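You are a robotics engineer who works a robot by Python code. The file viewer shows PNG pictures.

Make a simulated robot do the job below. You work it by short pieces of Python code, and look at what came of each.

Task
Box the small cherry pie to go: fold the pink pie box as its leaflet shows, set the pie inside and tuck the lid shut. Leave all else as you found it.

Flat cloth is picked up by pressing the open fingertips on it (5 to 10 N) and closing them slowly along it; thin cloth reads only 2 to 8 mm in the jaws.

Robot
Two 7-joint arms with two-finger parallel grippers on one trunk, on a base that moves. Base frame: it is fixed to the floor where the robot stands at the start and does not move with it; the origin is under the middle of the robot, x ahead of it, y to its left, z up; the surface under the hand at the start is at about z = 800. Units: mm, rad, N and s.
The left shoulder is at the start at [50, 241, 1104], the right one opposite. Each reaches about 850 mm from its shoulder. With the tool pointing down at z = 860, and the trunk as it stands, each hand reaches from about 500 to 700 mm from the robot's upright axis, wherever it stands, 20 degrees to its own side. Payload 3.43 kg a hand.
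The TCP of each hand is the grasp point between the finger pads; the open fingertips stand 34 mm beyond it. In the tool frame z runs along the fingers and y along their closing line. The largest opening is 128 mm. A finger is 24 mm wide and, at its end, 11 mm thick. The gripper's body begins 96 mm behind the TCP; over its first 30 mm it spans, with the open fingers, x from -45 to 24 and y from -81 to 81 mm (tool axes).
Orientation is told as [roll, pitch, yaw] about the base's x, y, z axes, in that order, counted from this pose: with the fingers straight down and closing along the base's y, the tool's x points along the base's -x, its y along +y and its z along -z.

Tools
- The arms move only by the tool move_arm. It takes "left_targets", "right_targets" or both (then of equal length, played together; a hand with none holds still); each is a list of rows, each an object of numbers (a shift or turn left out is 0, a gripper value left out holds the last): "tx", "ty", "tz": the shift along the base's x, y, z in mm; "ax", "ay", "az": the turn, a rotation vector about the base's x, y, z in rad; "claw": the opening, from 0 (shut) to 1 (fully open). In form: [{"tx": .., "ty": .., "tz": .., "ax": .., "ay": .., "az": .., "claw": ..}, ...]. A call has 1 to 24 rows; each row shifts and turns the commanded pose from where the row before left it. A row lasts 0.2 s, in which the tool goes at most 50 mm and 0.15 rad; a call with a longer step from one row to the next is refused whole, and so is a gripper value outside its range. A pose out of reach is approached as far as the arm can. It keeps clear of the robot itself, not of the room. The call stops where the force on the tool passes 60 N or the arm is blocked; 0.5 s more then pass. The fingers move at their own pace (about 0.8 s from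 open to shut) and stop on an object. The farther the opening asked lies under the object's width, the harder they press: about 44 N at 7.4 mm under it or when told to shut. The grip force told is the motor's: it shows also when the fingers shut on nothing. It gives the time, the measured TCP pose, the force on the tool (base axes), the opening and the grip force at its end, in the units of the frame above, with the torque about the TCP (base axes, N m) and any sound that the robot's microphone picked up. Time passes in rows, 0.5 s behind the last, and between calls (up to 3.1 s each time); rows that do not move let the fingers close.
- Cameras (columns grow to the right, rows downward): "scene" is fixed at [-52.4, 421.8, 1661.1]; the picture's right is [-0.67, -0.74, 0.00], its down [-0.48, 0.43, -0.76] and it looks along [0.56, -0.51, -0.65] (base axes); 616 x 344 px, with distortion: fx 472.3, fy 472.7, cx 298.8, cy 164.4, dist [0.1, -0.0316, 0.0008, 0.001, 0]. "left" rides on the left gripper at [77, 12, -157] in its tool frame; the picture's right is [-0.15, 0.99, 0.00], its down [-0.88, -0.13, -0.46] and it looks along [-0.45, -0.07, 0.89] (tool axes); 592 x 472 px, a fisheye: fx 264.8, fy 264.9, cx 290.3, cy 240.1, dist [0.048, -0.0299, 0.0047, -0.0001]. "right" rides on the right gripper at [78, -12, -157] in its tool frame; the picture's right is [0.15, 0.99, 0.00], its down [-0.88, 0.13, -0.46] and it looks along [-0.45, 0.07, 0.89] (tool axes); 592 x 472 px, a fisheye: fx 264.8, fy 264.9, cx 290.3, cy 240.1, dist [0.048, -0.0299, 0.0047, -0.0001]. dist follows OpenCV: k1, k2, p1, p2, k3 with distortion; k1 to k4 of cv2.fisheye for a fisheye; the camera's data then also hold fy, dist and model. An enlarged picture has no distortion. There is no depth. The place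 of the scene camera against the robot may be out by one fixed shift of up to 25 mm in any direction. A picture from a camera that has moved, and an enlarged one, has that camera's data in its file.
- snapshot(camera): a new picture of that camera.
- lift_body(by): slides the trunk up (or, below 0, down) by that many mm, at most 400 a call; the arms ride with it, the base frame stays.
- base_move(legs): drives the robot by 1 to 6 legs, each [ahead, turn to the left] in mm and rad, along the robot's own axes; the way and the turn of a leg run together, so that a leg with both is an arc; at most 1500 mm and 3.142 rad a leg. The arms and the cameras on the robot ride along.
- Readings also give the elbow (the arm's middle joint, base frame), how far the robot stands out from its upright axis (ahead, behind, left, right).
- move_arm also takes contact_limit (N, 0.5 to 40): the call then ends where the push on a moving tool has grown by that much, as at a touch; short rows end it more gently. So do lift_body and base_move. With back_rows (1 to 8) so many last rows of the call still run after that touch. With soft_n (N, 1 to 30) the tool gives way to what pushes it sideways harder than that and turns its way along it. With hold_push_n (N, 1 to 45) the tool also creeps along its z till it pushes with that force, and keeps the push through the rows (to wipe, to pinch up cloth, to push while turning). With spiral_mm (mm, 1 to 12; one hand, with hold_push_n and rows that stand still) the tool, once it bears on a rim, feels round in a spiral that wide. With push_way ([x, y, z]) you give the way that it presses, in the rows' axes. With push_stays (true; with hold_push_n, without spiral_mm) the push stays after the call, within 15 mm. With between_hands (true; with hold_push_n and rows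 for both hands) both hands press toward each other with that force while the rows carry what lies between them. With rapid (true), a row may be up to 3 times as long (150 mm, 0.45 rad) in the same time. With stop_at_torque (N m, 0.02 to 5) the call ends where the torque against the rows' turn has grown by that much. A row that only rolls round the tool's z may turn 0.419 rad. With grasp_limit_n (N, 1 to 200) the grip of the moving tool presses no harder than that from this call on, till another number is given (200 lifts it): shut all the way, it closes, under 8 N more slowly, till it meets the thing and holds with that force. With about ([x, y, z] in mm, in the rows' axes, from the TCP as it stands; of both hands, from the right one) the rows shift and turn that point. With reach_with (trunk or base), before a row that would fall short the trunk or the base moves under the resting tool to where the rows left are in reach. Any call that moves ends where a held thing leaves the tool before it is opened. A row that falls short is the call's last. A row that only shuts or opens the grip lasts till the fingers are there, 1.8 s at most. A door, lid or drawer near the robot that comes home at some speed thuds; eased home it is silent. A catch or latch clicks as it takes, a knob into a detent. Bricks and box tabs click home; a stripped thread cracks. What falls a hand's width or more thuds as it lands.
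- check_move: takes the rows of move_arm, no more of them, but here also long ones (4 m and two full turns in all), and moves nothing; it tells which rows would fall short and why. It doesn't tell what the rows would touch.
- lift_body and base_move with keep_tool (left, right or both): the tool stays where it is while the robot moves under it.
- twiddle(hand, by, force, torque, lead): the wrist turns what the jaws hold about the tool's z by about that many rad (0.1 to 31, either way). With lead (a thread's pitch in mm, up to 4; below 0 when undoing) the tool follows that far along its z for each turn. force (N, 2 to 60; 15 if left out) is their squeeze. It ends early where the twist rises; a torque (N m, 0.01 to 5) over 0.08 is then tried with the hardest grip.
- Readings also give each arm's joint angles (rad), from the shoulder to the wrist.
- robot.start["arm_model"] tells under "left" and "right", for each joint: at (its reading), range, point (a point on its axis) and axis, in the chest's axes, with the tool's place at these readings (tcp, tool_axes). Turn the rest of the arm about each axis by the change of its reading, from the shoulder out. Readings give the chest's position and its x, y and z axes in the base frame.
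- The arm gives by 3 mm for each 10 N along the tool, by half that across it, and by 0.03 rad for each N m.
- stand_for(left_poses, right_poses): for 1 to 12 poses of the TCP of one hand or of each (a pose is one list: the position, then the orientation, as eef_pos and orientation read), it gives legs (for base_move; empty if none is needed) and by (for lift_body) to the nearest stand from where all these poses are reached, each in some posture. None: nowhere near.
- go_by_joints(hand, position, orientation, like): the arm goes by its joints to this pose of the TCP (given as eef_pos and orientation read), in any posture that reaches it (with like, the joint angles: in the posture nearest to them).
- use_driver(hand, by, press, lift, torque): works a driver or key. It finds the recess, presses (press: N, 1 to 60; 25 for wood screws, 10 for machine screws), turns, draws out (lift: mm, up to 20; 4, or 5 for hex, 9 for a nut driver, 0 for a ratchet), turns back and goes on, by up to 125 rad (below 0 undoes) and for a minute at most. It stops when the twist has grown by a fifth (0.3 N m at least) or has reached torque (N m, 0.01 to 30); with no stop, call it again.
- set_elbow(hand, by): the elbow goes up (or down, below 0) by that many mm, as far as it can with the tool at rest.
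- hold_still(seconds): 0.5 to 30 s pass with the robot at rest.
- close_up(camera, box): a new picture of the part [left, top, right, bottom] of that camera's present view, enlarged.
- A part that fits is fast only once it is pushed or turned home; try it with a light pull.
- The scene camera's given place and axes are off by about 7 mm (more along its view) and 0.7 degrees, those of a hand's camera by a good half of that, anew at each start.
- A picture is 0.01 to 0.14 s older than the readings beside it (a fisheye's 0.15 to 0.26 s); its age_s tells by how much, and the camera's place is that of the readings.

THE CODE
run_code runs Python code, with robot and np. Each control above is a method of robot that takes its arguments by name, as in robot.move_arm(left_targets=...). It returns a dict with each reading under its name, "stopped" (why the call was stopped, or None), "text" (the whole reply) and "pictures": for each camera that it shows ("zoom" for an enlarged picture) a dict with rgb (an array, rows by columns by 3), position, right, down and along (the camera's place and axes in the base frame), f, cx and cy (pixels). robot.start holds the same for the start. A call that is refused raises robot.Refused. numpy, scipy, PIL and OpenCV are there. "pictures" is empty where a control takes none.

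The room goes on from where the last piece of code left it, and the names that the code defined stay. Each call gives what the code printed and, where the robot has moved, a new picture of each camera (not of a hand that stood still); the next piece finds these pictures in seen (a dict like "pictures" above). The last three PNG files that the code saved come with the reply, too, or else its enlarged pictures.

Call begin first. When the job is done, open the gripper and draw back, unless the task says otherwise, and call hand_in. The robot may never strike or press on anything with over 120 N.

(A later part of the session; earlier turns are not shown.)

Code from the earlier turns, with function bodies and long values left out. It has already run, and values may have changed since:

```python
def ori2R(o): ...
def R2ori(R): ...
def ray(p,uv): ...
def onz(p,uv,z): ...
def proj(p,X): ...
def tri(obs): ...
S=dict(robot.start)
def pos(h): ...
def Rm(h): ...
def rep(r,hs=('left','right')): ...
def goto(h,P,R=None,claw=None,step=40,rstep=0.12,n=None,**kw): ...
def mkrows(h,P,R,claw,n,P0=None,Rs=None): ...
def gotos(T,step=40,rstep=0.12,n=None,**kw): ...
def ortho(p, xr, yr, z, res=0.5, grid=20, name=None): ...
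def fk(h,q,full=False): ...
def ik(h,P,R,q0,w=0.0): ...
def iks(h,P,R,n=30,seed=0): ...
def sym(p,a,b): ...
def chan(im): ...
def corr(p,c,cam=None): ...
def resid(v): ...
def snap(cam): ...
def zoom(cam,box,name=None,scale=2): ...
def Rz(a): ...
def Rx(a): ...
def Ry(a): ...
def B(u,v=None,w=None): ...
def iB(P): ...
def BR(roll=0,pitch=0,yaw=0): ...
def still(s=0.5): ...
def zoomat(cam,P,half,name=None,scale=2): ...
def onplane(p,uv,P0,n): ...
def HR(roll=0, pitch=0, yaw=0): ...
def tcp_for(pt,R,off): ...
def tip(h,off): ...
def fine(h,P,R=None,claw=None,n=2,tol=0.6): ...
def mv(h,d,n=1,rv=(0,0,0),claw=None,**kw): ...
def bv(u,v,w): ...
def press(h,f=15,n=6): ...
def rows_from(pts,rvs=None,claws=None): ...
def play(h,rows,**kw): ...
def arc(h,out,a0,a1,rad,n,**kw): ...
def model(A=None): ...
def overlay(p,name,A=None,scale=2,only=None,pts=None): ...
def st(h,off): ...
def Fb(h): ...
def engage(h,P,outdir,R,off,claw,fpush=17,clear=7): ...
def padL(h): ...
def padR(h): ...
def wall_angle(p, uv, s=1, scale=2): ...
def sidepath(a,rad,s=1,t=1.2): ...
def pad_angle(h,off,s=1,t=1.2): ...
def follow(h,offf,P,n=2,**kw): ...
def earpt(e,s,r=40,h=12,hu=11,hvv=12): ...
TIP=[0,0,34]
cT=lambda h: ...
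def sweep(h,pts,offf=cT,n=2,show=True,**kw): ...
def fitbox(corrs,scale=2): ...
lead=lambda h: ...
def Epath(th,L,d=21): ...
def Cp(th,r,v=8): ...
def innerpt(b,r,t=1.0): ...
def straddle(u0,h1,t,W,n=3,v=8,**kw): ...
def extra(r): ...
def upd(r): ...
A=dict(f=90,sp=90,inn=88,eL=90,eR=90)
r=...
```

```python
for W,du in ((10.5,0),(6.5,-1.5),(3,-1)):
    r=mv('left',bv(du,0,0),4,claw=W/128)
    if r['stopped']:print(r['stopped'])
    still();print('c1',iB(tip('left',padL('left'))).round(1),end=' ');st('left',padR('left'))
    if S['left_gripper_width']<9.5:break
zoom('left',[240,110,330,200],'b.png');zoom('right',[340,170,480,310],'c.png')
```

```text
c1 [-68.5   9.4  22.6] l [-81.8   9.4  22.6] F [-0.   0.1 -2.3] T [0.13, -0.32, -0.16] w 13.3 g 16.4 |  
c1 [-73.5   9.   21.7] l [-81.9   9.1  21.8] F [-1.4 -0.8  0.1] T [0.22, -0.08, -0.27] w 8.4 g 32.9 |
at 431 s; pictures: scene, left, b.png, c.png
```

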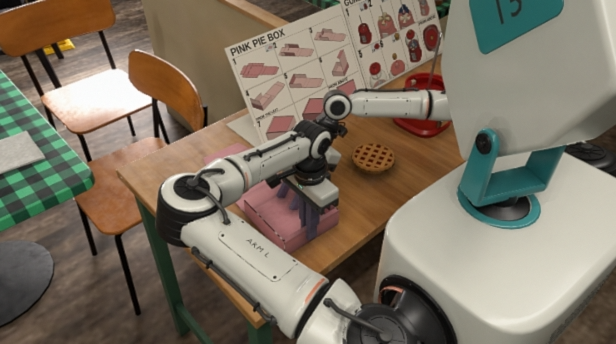

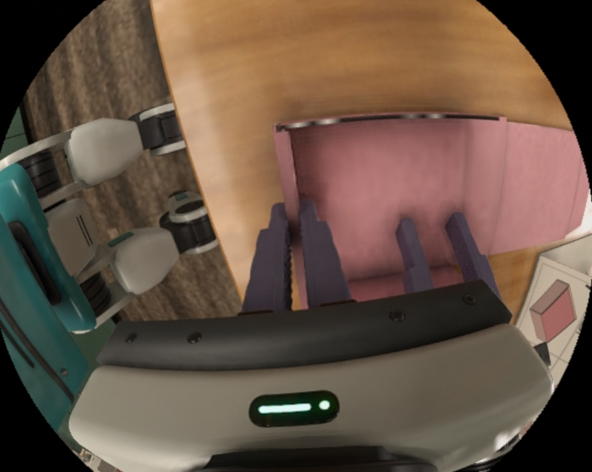

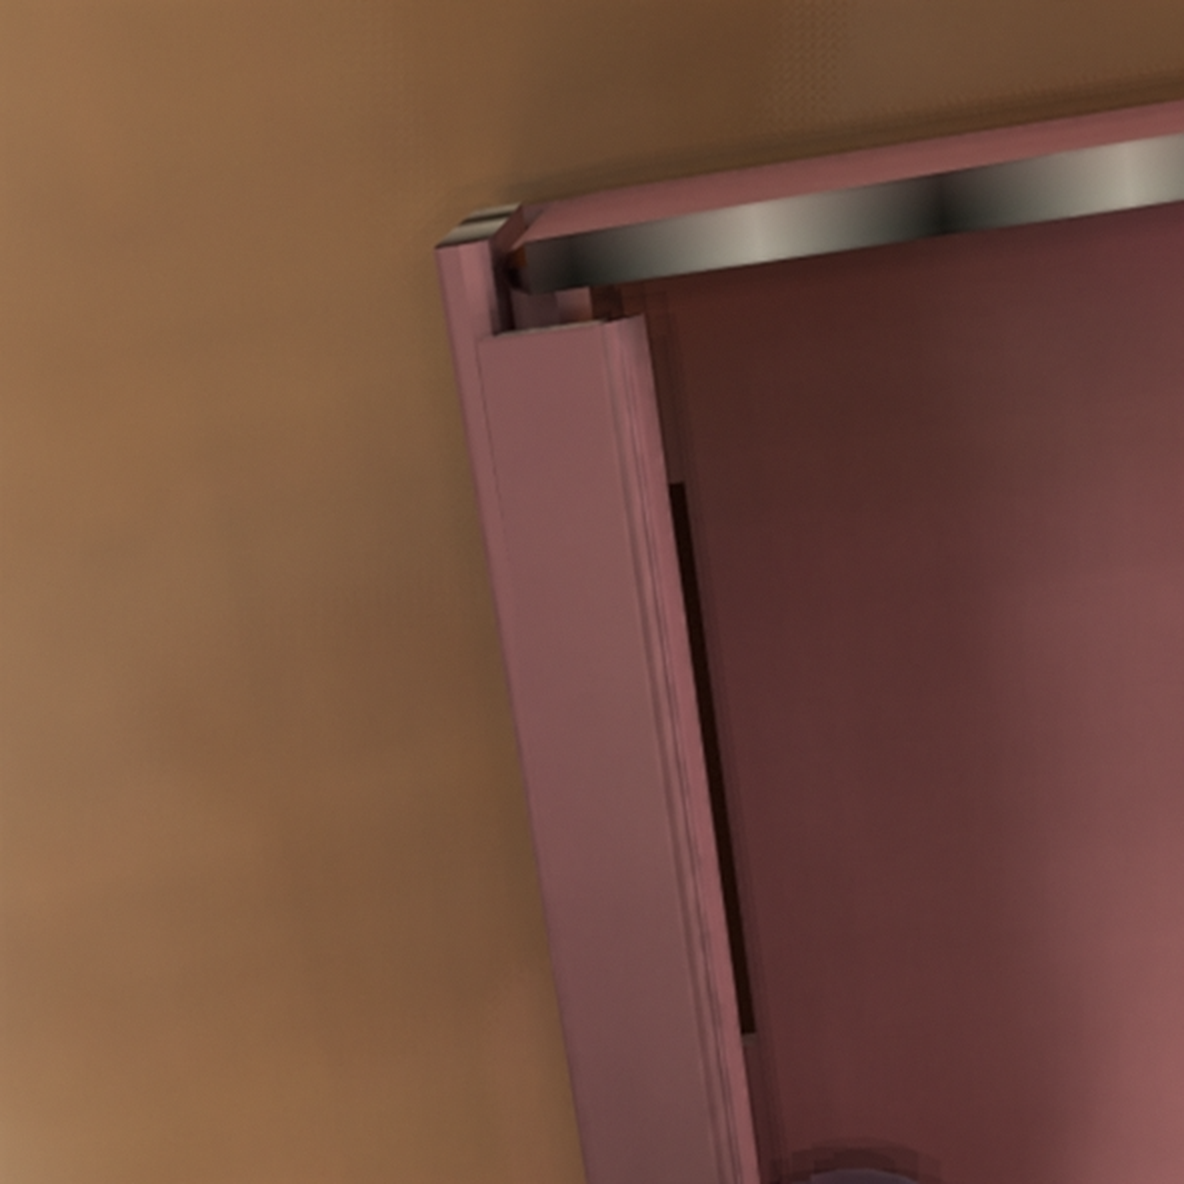

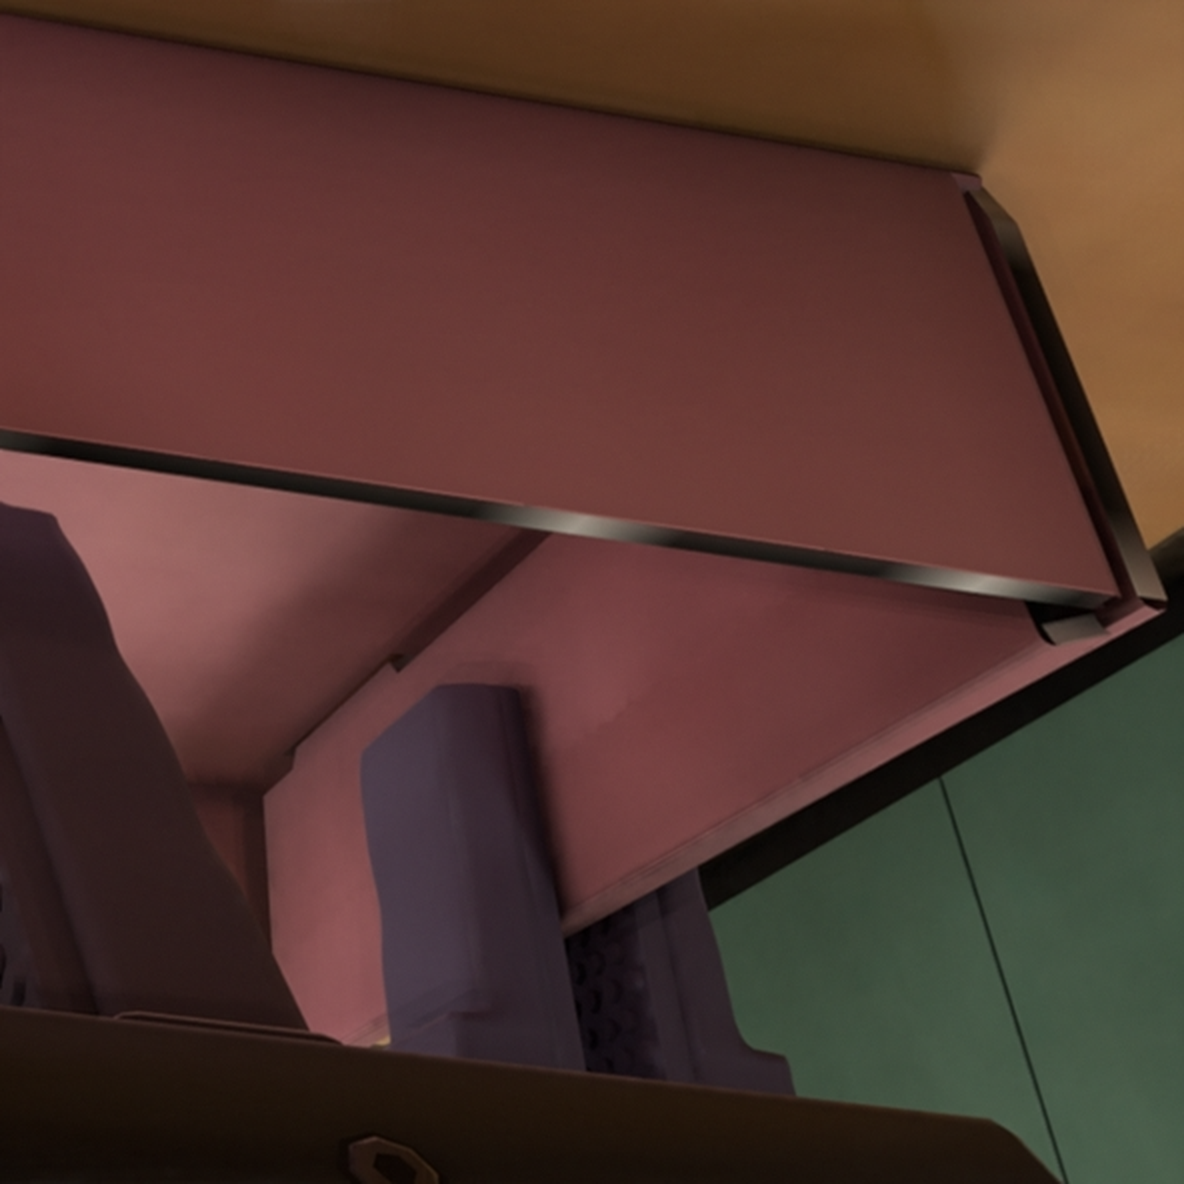

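```python
print([k for k in S if 'sound' in k or 'heard' in k])
r=mv('left',[0,0,0],5,claw=0,grasp_limit_n=10);still();st('left',padR('left'))
zoom('right',[385,215,475,305],'a.png')
for i in range(6):
    r=mv('left',[0,0,-2],2)
    if r['stopped']:print(r['stopped'])
    still();st('left',padR('left'))
    if Fb('left')[2]>26:break
zoom('left',[240,110,330,200],'b.png');zoom('right',[385,215,475,305],'c.png')
```

```text
[]
l [-81.9   9.1  21.8] F [-1.3 -2.1  0. ] T [0.22, -0.1, -0.24] w 8.4 g 33.4 |  
l [-81.8   9.1  21.7] F [-0.4  1.   4.7] T [0.21, -0.09, -0.25] w 8.4 g 33.7 |  
l [-81.9   9.   21.7] F [-1.   1.9  8.9] T [0.24, -0.06, -0.26] w 8.4 g 34.0 |  
l [-81.8   9.   21.7] F [-1.9  1.9 13.4] T [0.24, -0.02, -0.31] w 8.4 g 34.1 |  
l [-81.8   9.   21.7] F [-2.2  3.3 15.4] T [0.28, 0.01, -0.25] w 8.4 g 33.4 |  
l [-81.8   8.9  21.7] F [-2.6  3.7 21.3] T [0.25, 0.06, -0.28] w 8.4 g 33.3 |  
l [-81.8   8.9  21.7] F [-4.3  1.7 23.4] T [0.29, 0.06, -0.24] w 8.4 g 33.5 |
at 439 s; pictures: scene, a.png, b.png, c.png
```

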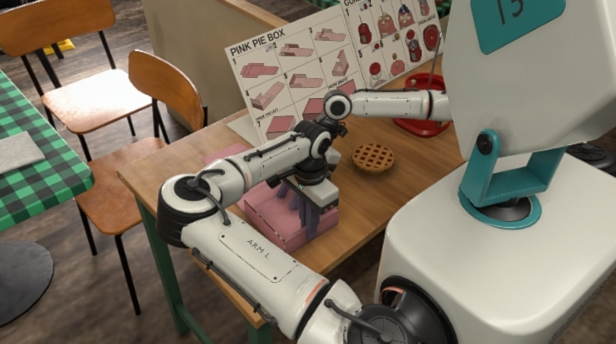

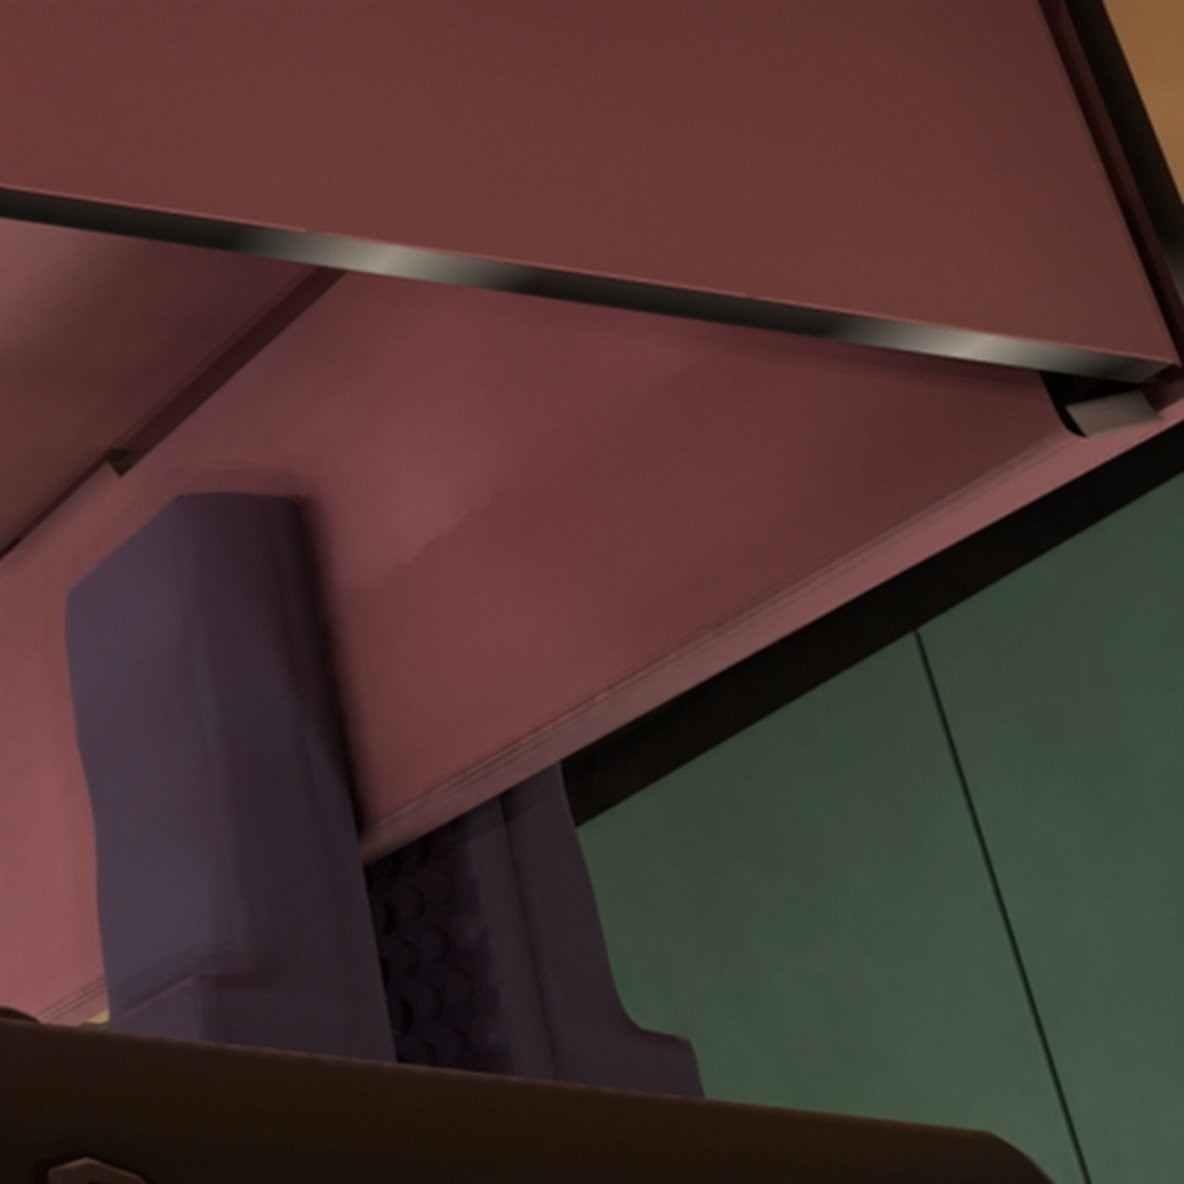

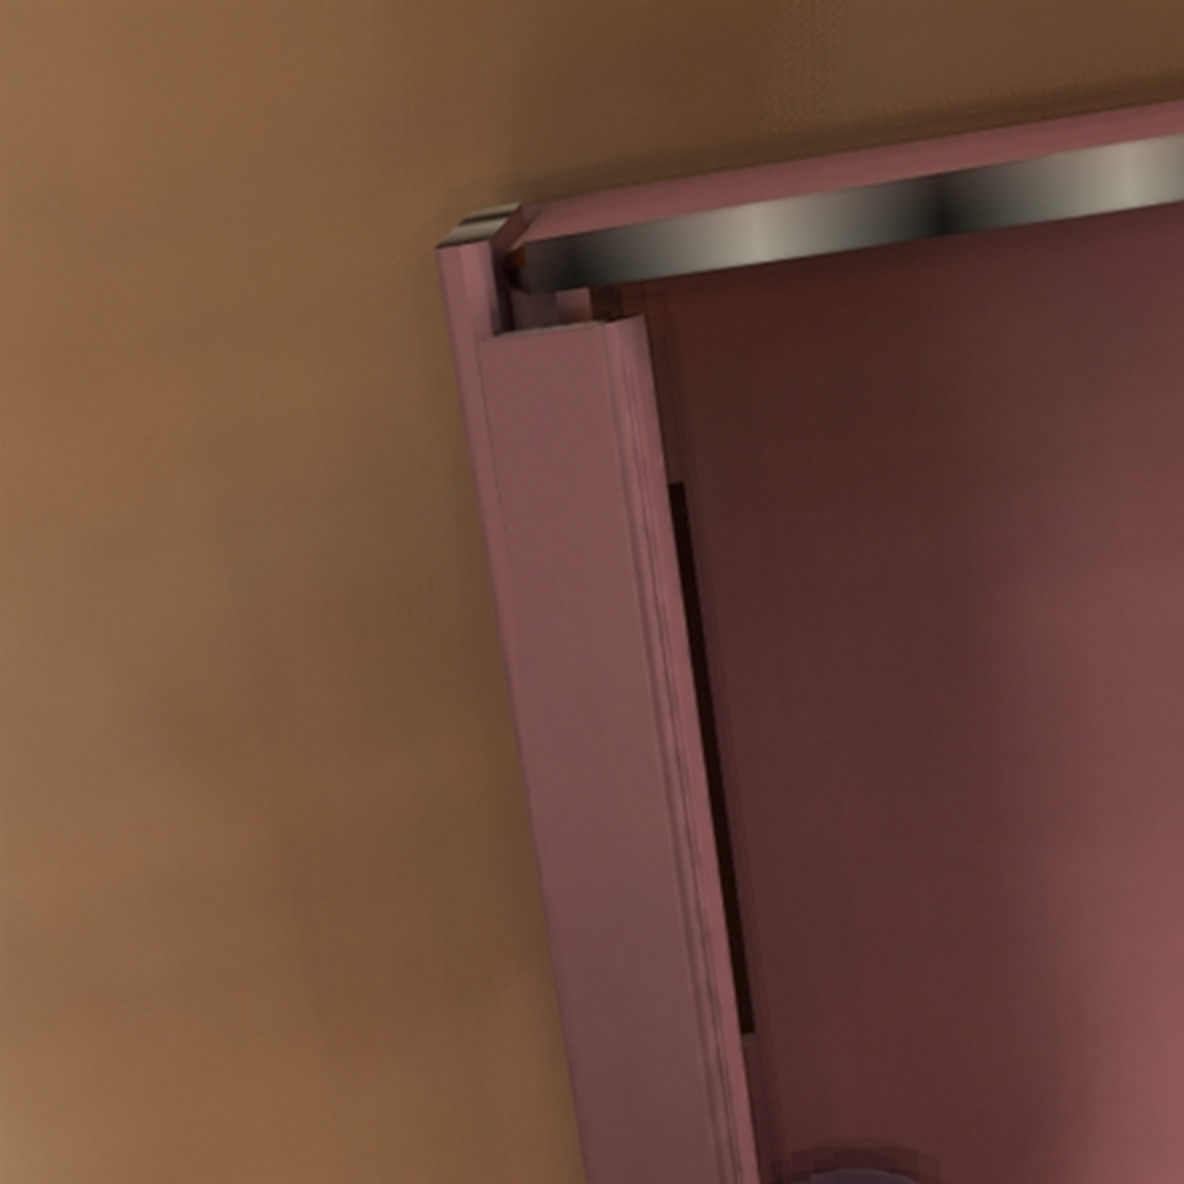

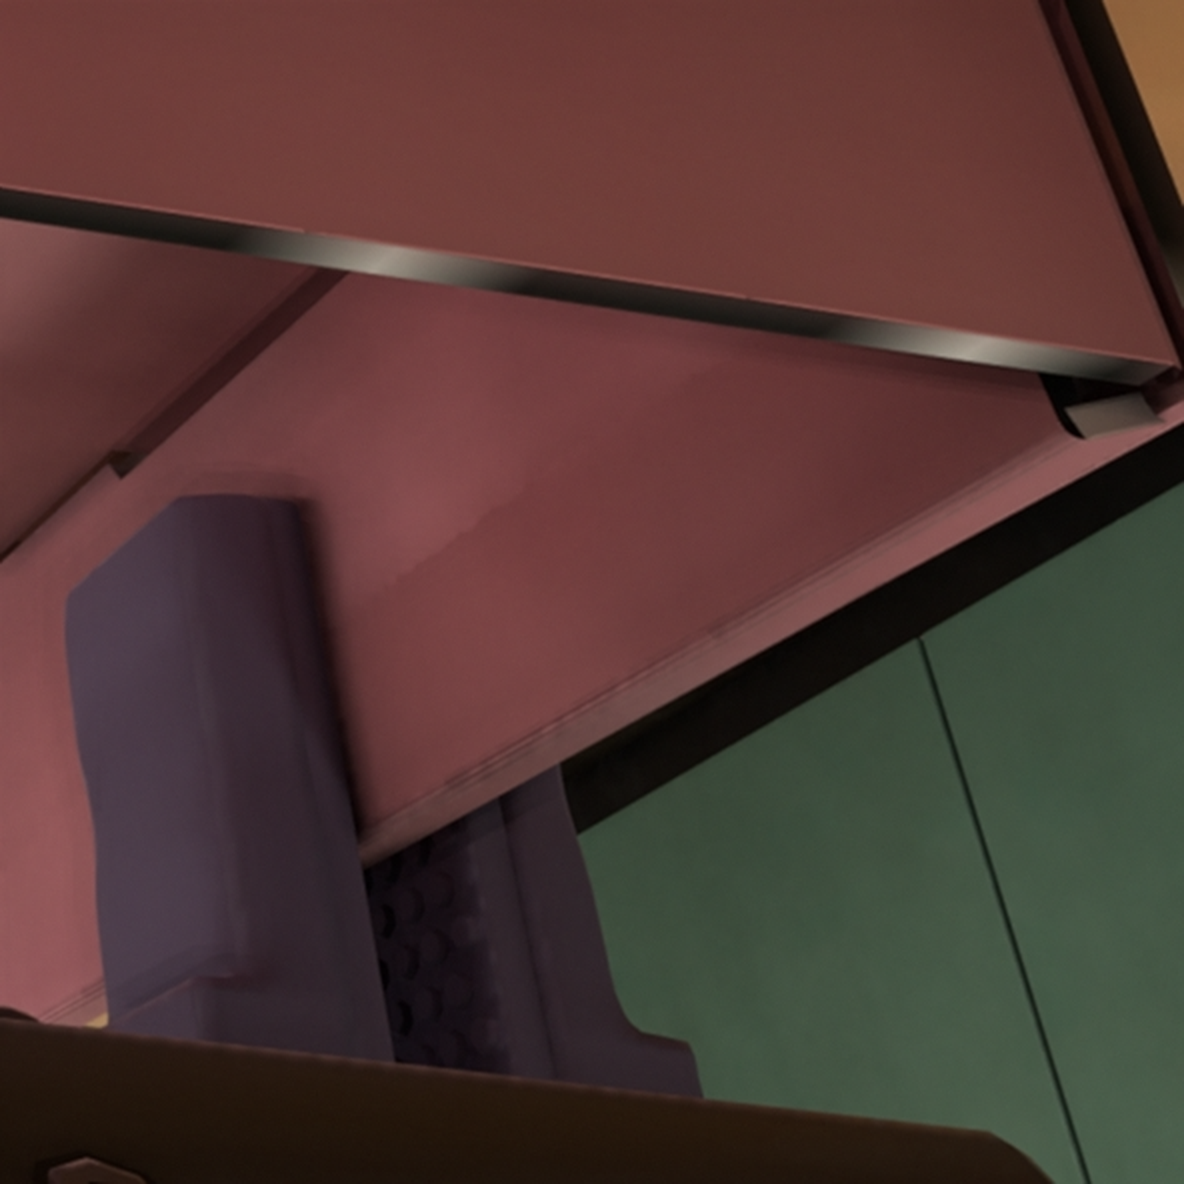

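```python
r=mv('left',bv(-1,1,7),3);still();st('left',padR('left'))
r=mv('left',[0,0,0],4,claw=8.8/128,grasp_limit_n=200);still();st('left',padR('left'))
zoom('right',[385,215,475,305],'a.png');zoom('left',[240,110,330,200],'b.png')
```

```text
l [-81.9   8.9  21.7] F [-1.  -1.4  9.3] T [0.28, 0.02, -0.22] w 8.4 g 33.5 |  
l [-82.2   9.5  22. ] F [-1.7  3.1  1.6] T [0.01, -0.01, -0.02] w 9.2 g 3.4 |
at 442 s; pictures: scene, a.png, b.png
```

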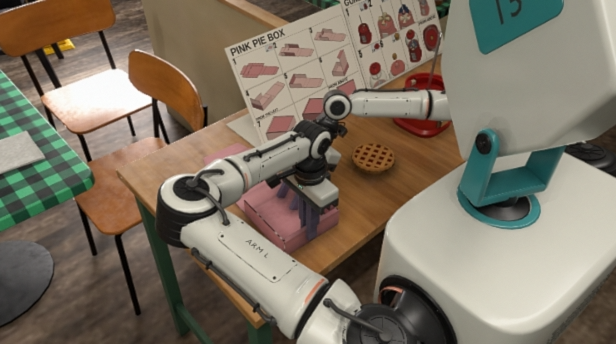

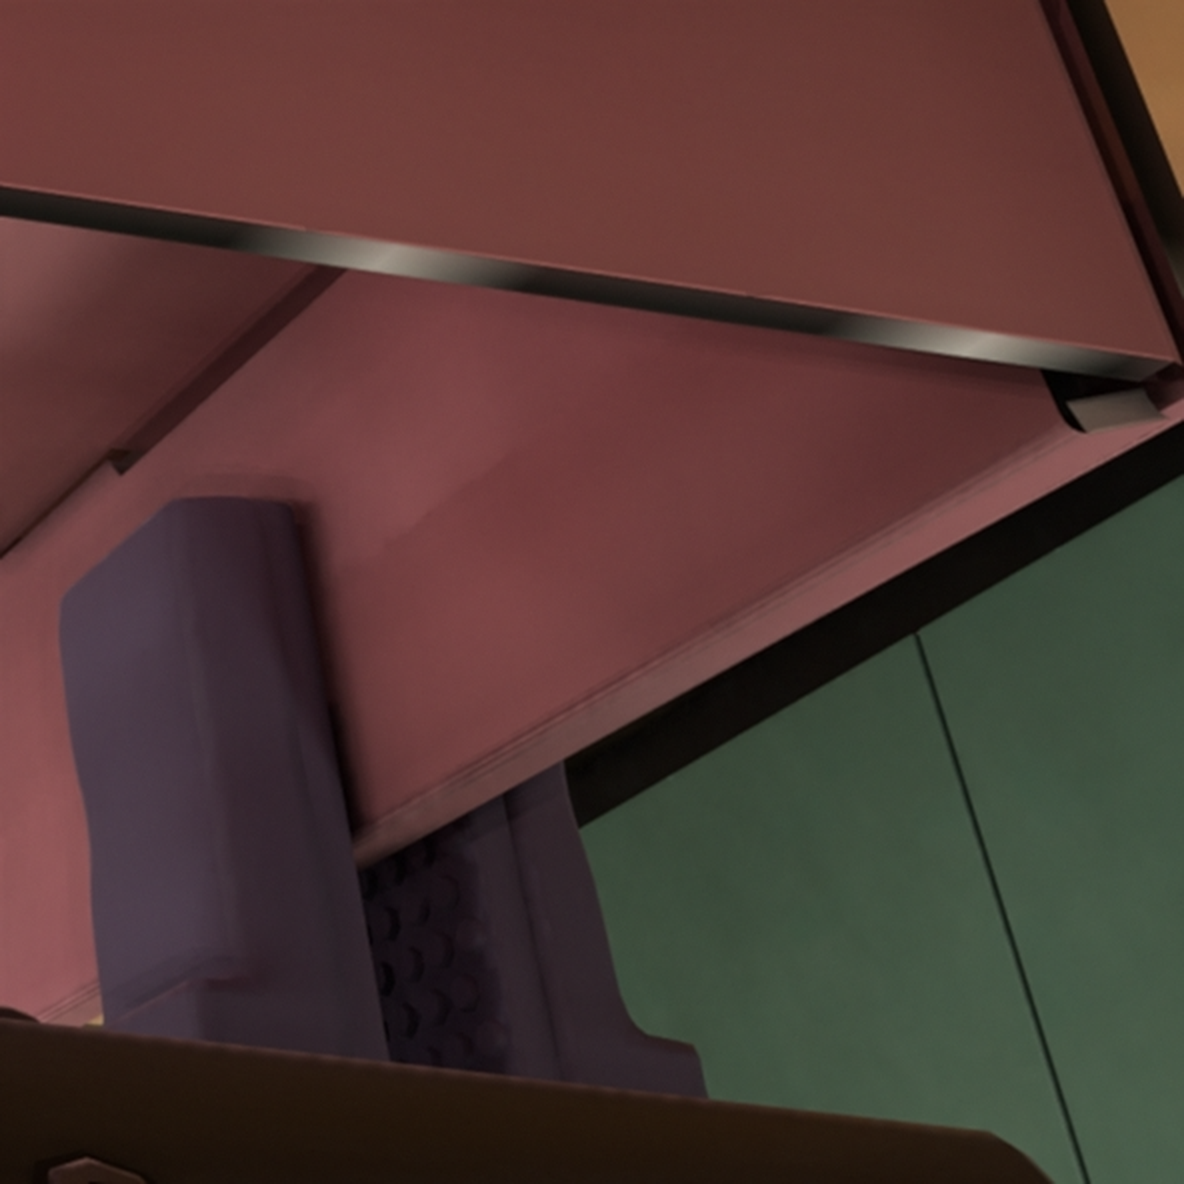

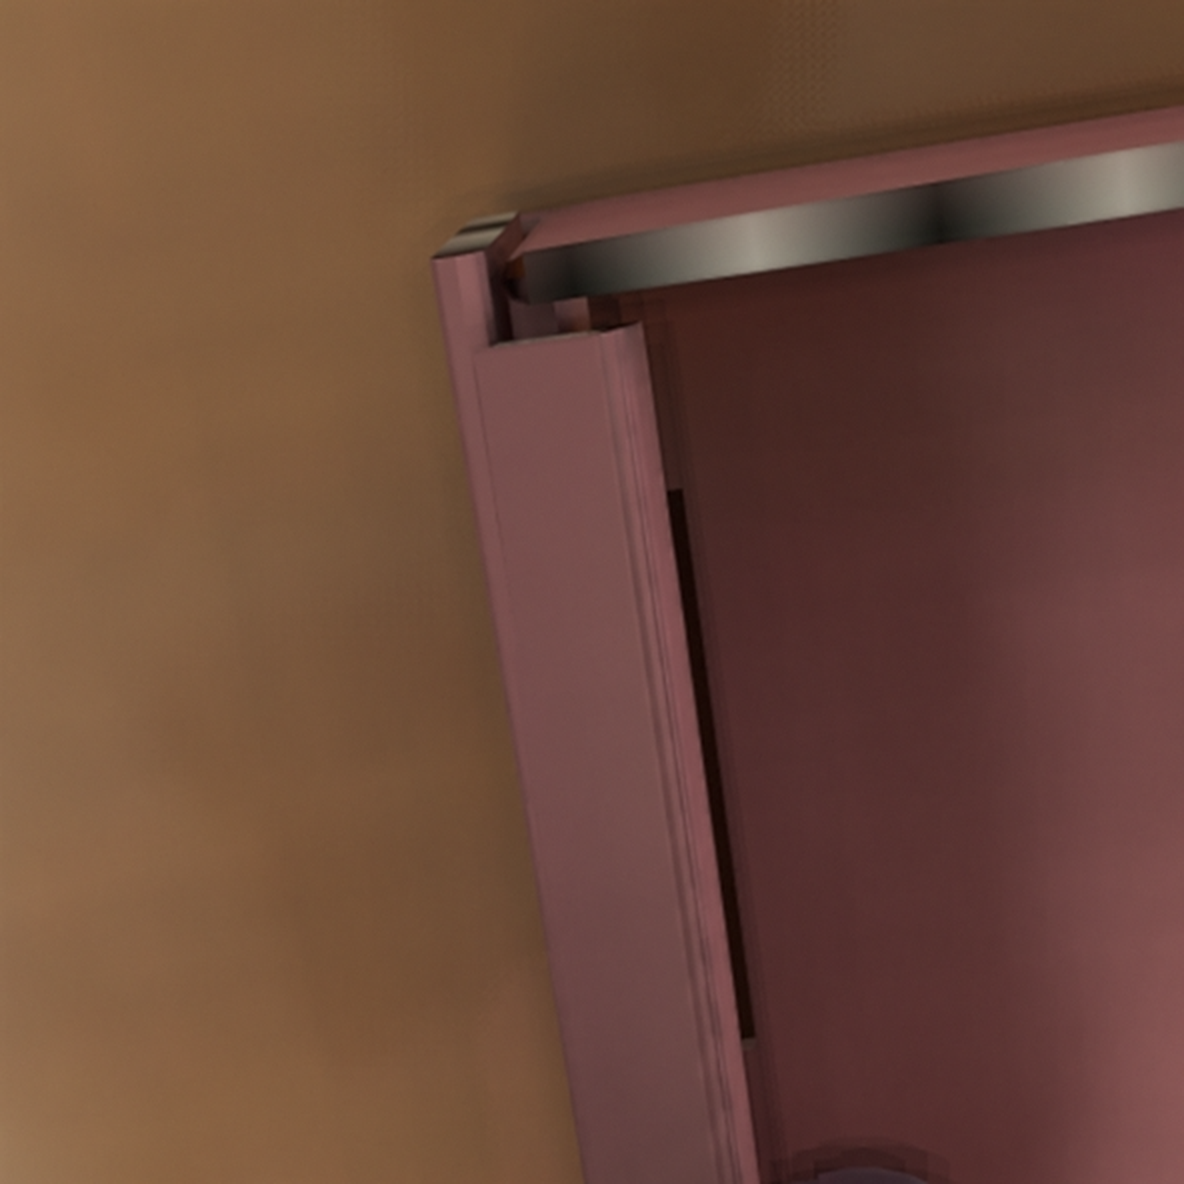

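```python
r=mv('left',[0,0,0],4,claw=12.5/128);still();st('left',padR('left'))
r=mv('left',[0,0,0],4,claw=18/128);still(2);st('left',padR('left'))
zoom('right',[385,215,475,305],'a.png');zoom('left',[240,110,330,200],'b.png')
```

```text
l [-83.5   9.5  22. ] F [-0.2 -0.1  0.1] T [0.01, -0.03, 0.0] w 12.3 g 0.0 |  
l [-86.6   9.1  21.9] F [ 0.1 -0.4  0. ] T [0.02, 0.01, 0.0] w 18.5 g 0.1 |
at 447 s; pictures: scene, left, a.png, b.png
```

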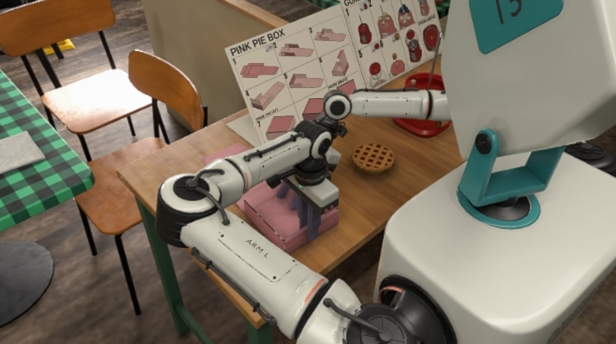

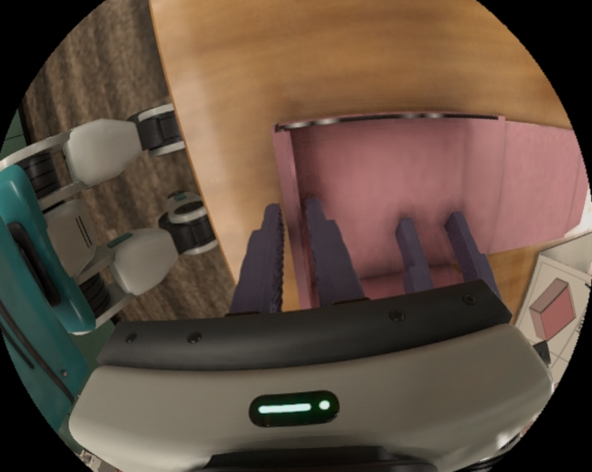

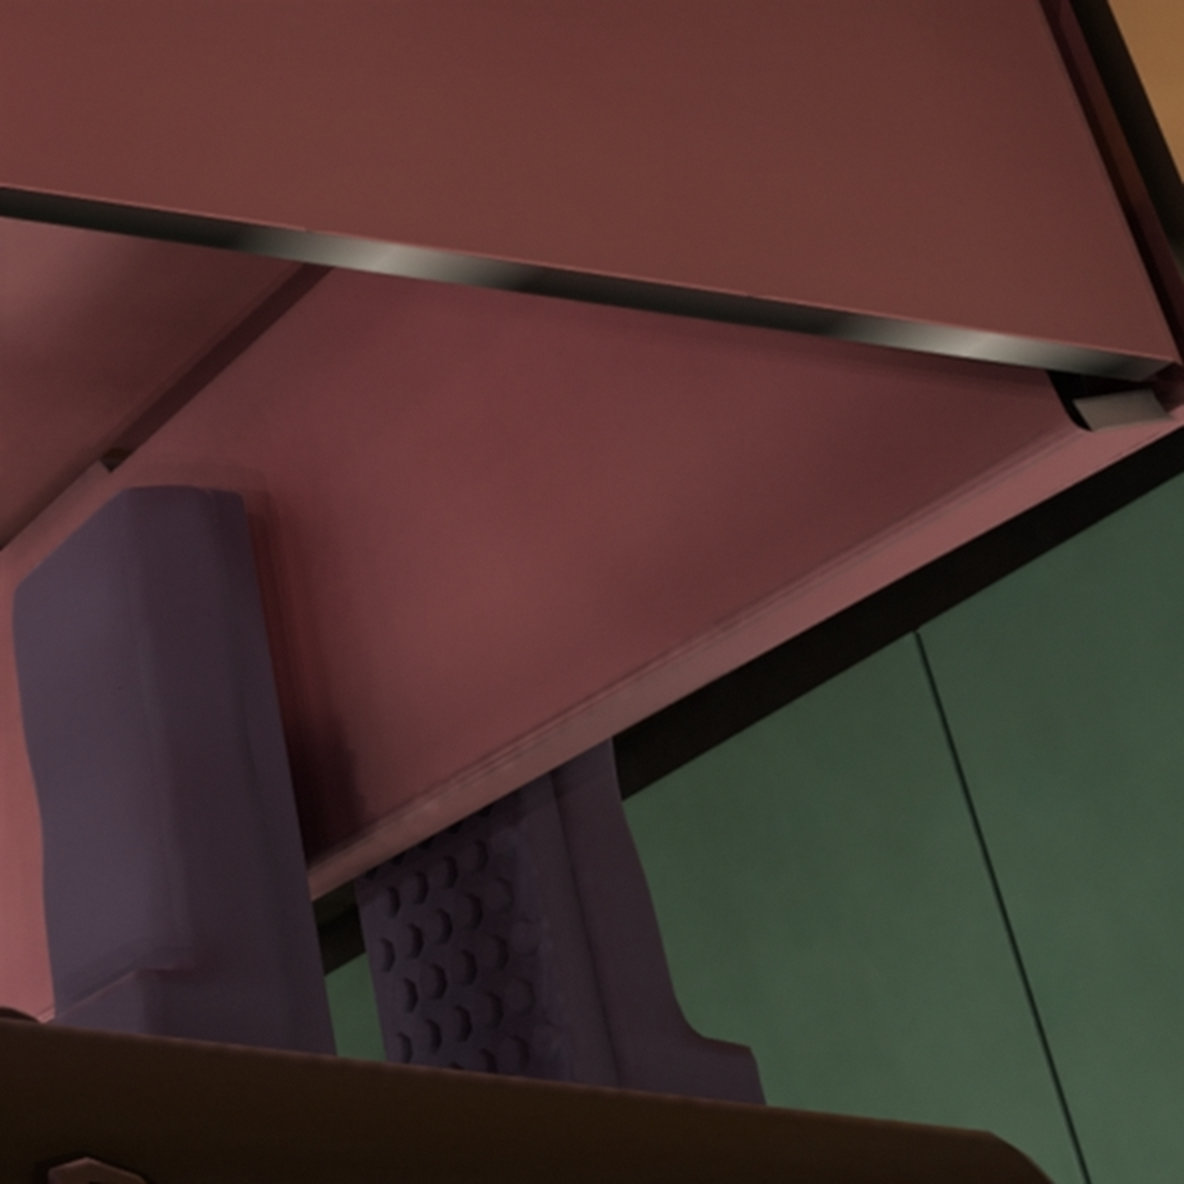

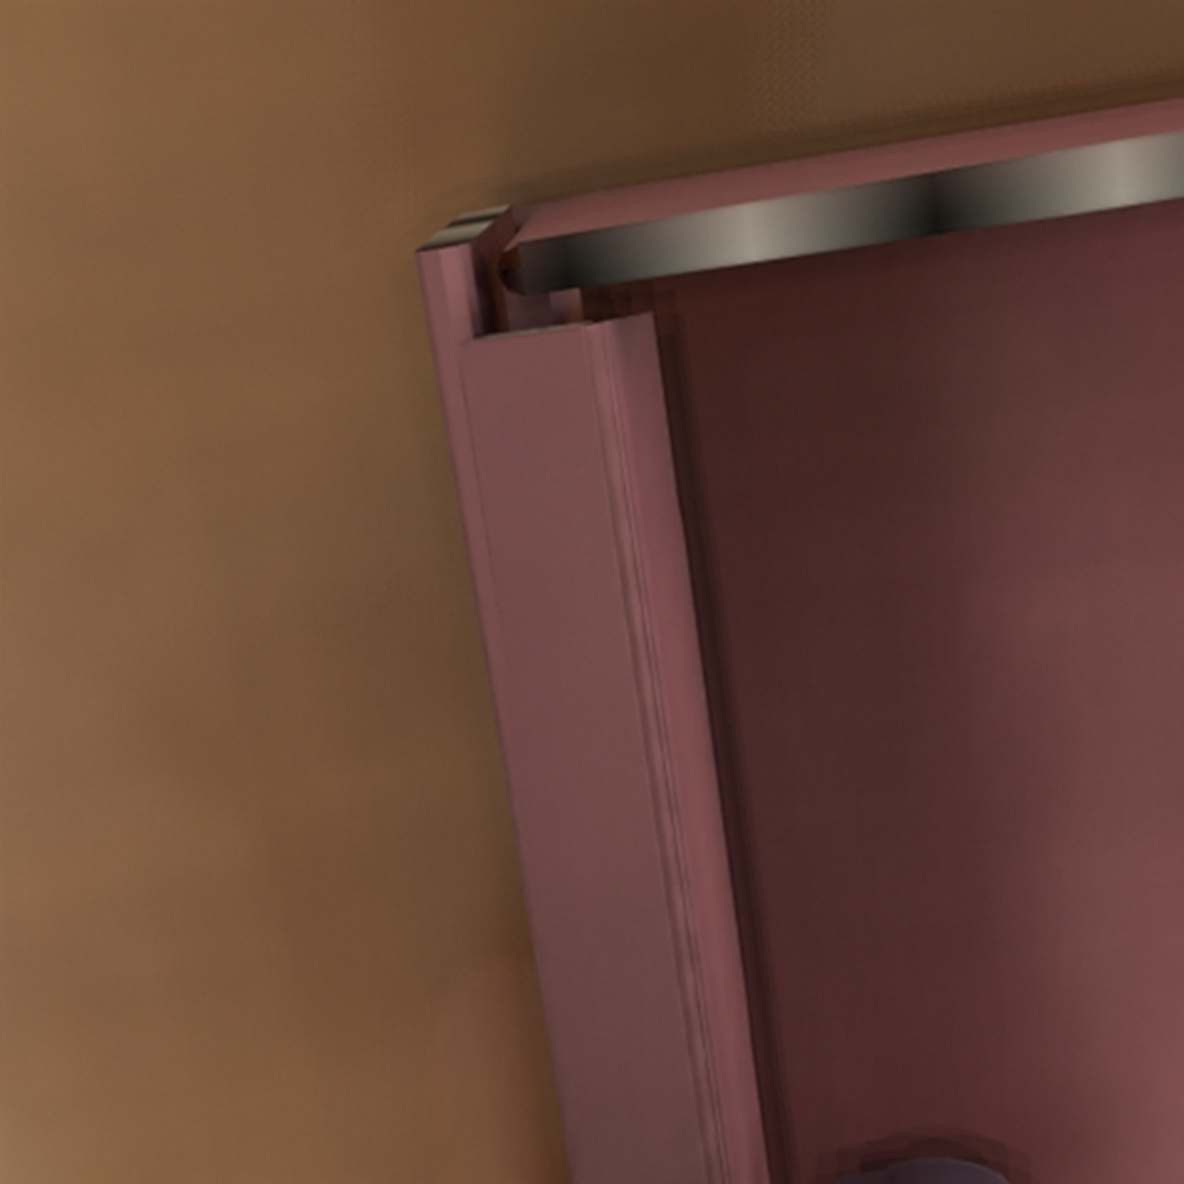

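```python
r=mv('left',[0,0,50],4)
R=HR(0,0,-np.pi/2)
r=goto('left',tcp_for(B(-76,6,62),R,TIP),R,0,n=5);still();st('left',TIP)
za=zoom('right',[385,215,475,305],'a.png')
r=mv('left',[0,0,-14],14,contact_limit=4);st('left',TIP)
for i in range(6):
    r=mv('left',[0,0,-2.0],2);still();st('left',TIP)
    if Fb('left')[2]>24:break
zb=zoom('right',[385,215,475,305],'b.png')
r=mv('left',[0,0,25],4);still()
zc=zoom('right',[385,215,475,305],'c.png')
```

```text
l [-76.3   6.2  60.4] F [-0.5  0.5  0. ] T [0.02, 0.01, 0.05] w 0.0 g 32.3 |  
   >> ['heard: click, click']
l [-76.1   7.1  52.9] F [-0.9 -0.7  1.3] T [-0.01, 0.01, 0.0] w 0.0 g 32.5 | stopped in row 13 (left hand): the force heard: click, click
l [-76.    7.2  52.7] F [-1.2 -0.2  3.9] T [0.02, 0.01, 0.0] w 0.0 g 32.8 |  
l [-76.1   7.1  52.6] F [0.9 1.7 7.5] T [0.07, -0.01, -0.01] w 0.0 g 32.2 |  
l [-76.2   5.9  51.3] F [-0.5  0.7 12.3] T [-0.01, -0.05, -0.04] w 0.0 g 32.7 |  
l [-75.8   5.8  51.2] F [-0.1  1.9 16.2] T [0.15, -0.07, 0.0] w 0.0 g 32.9 |  
l [-75.8   5.8  51. ] F [-0.8  2.6 17.8] T [0.16, -0.07, 0.02] w 0.0 g 32.5 |  
l [-75.7   5.8  50.9] F [-0.6  4.2 22.5] T [0.12, -0.03, -0.01] w 0.0 g 32.3 |
at 462 s; pictures: scene, left, a.png, b.png, c.png
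```

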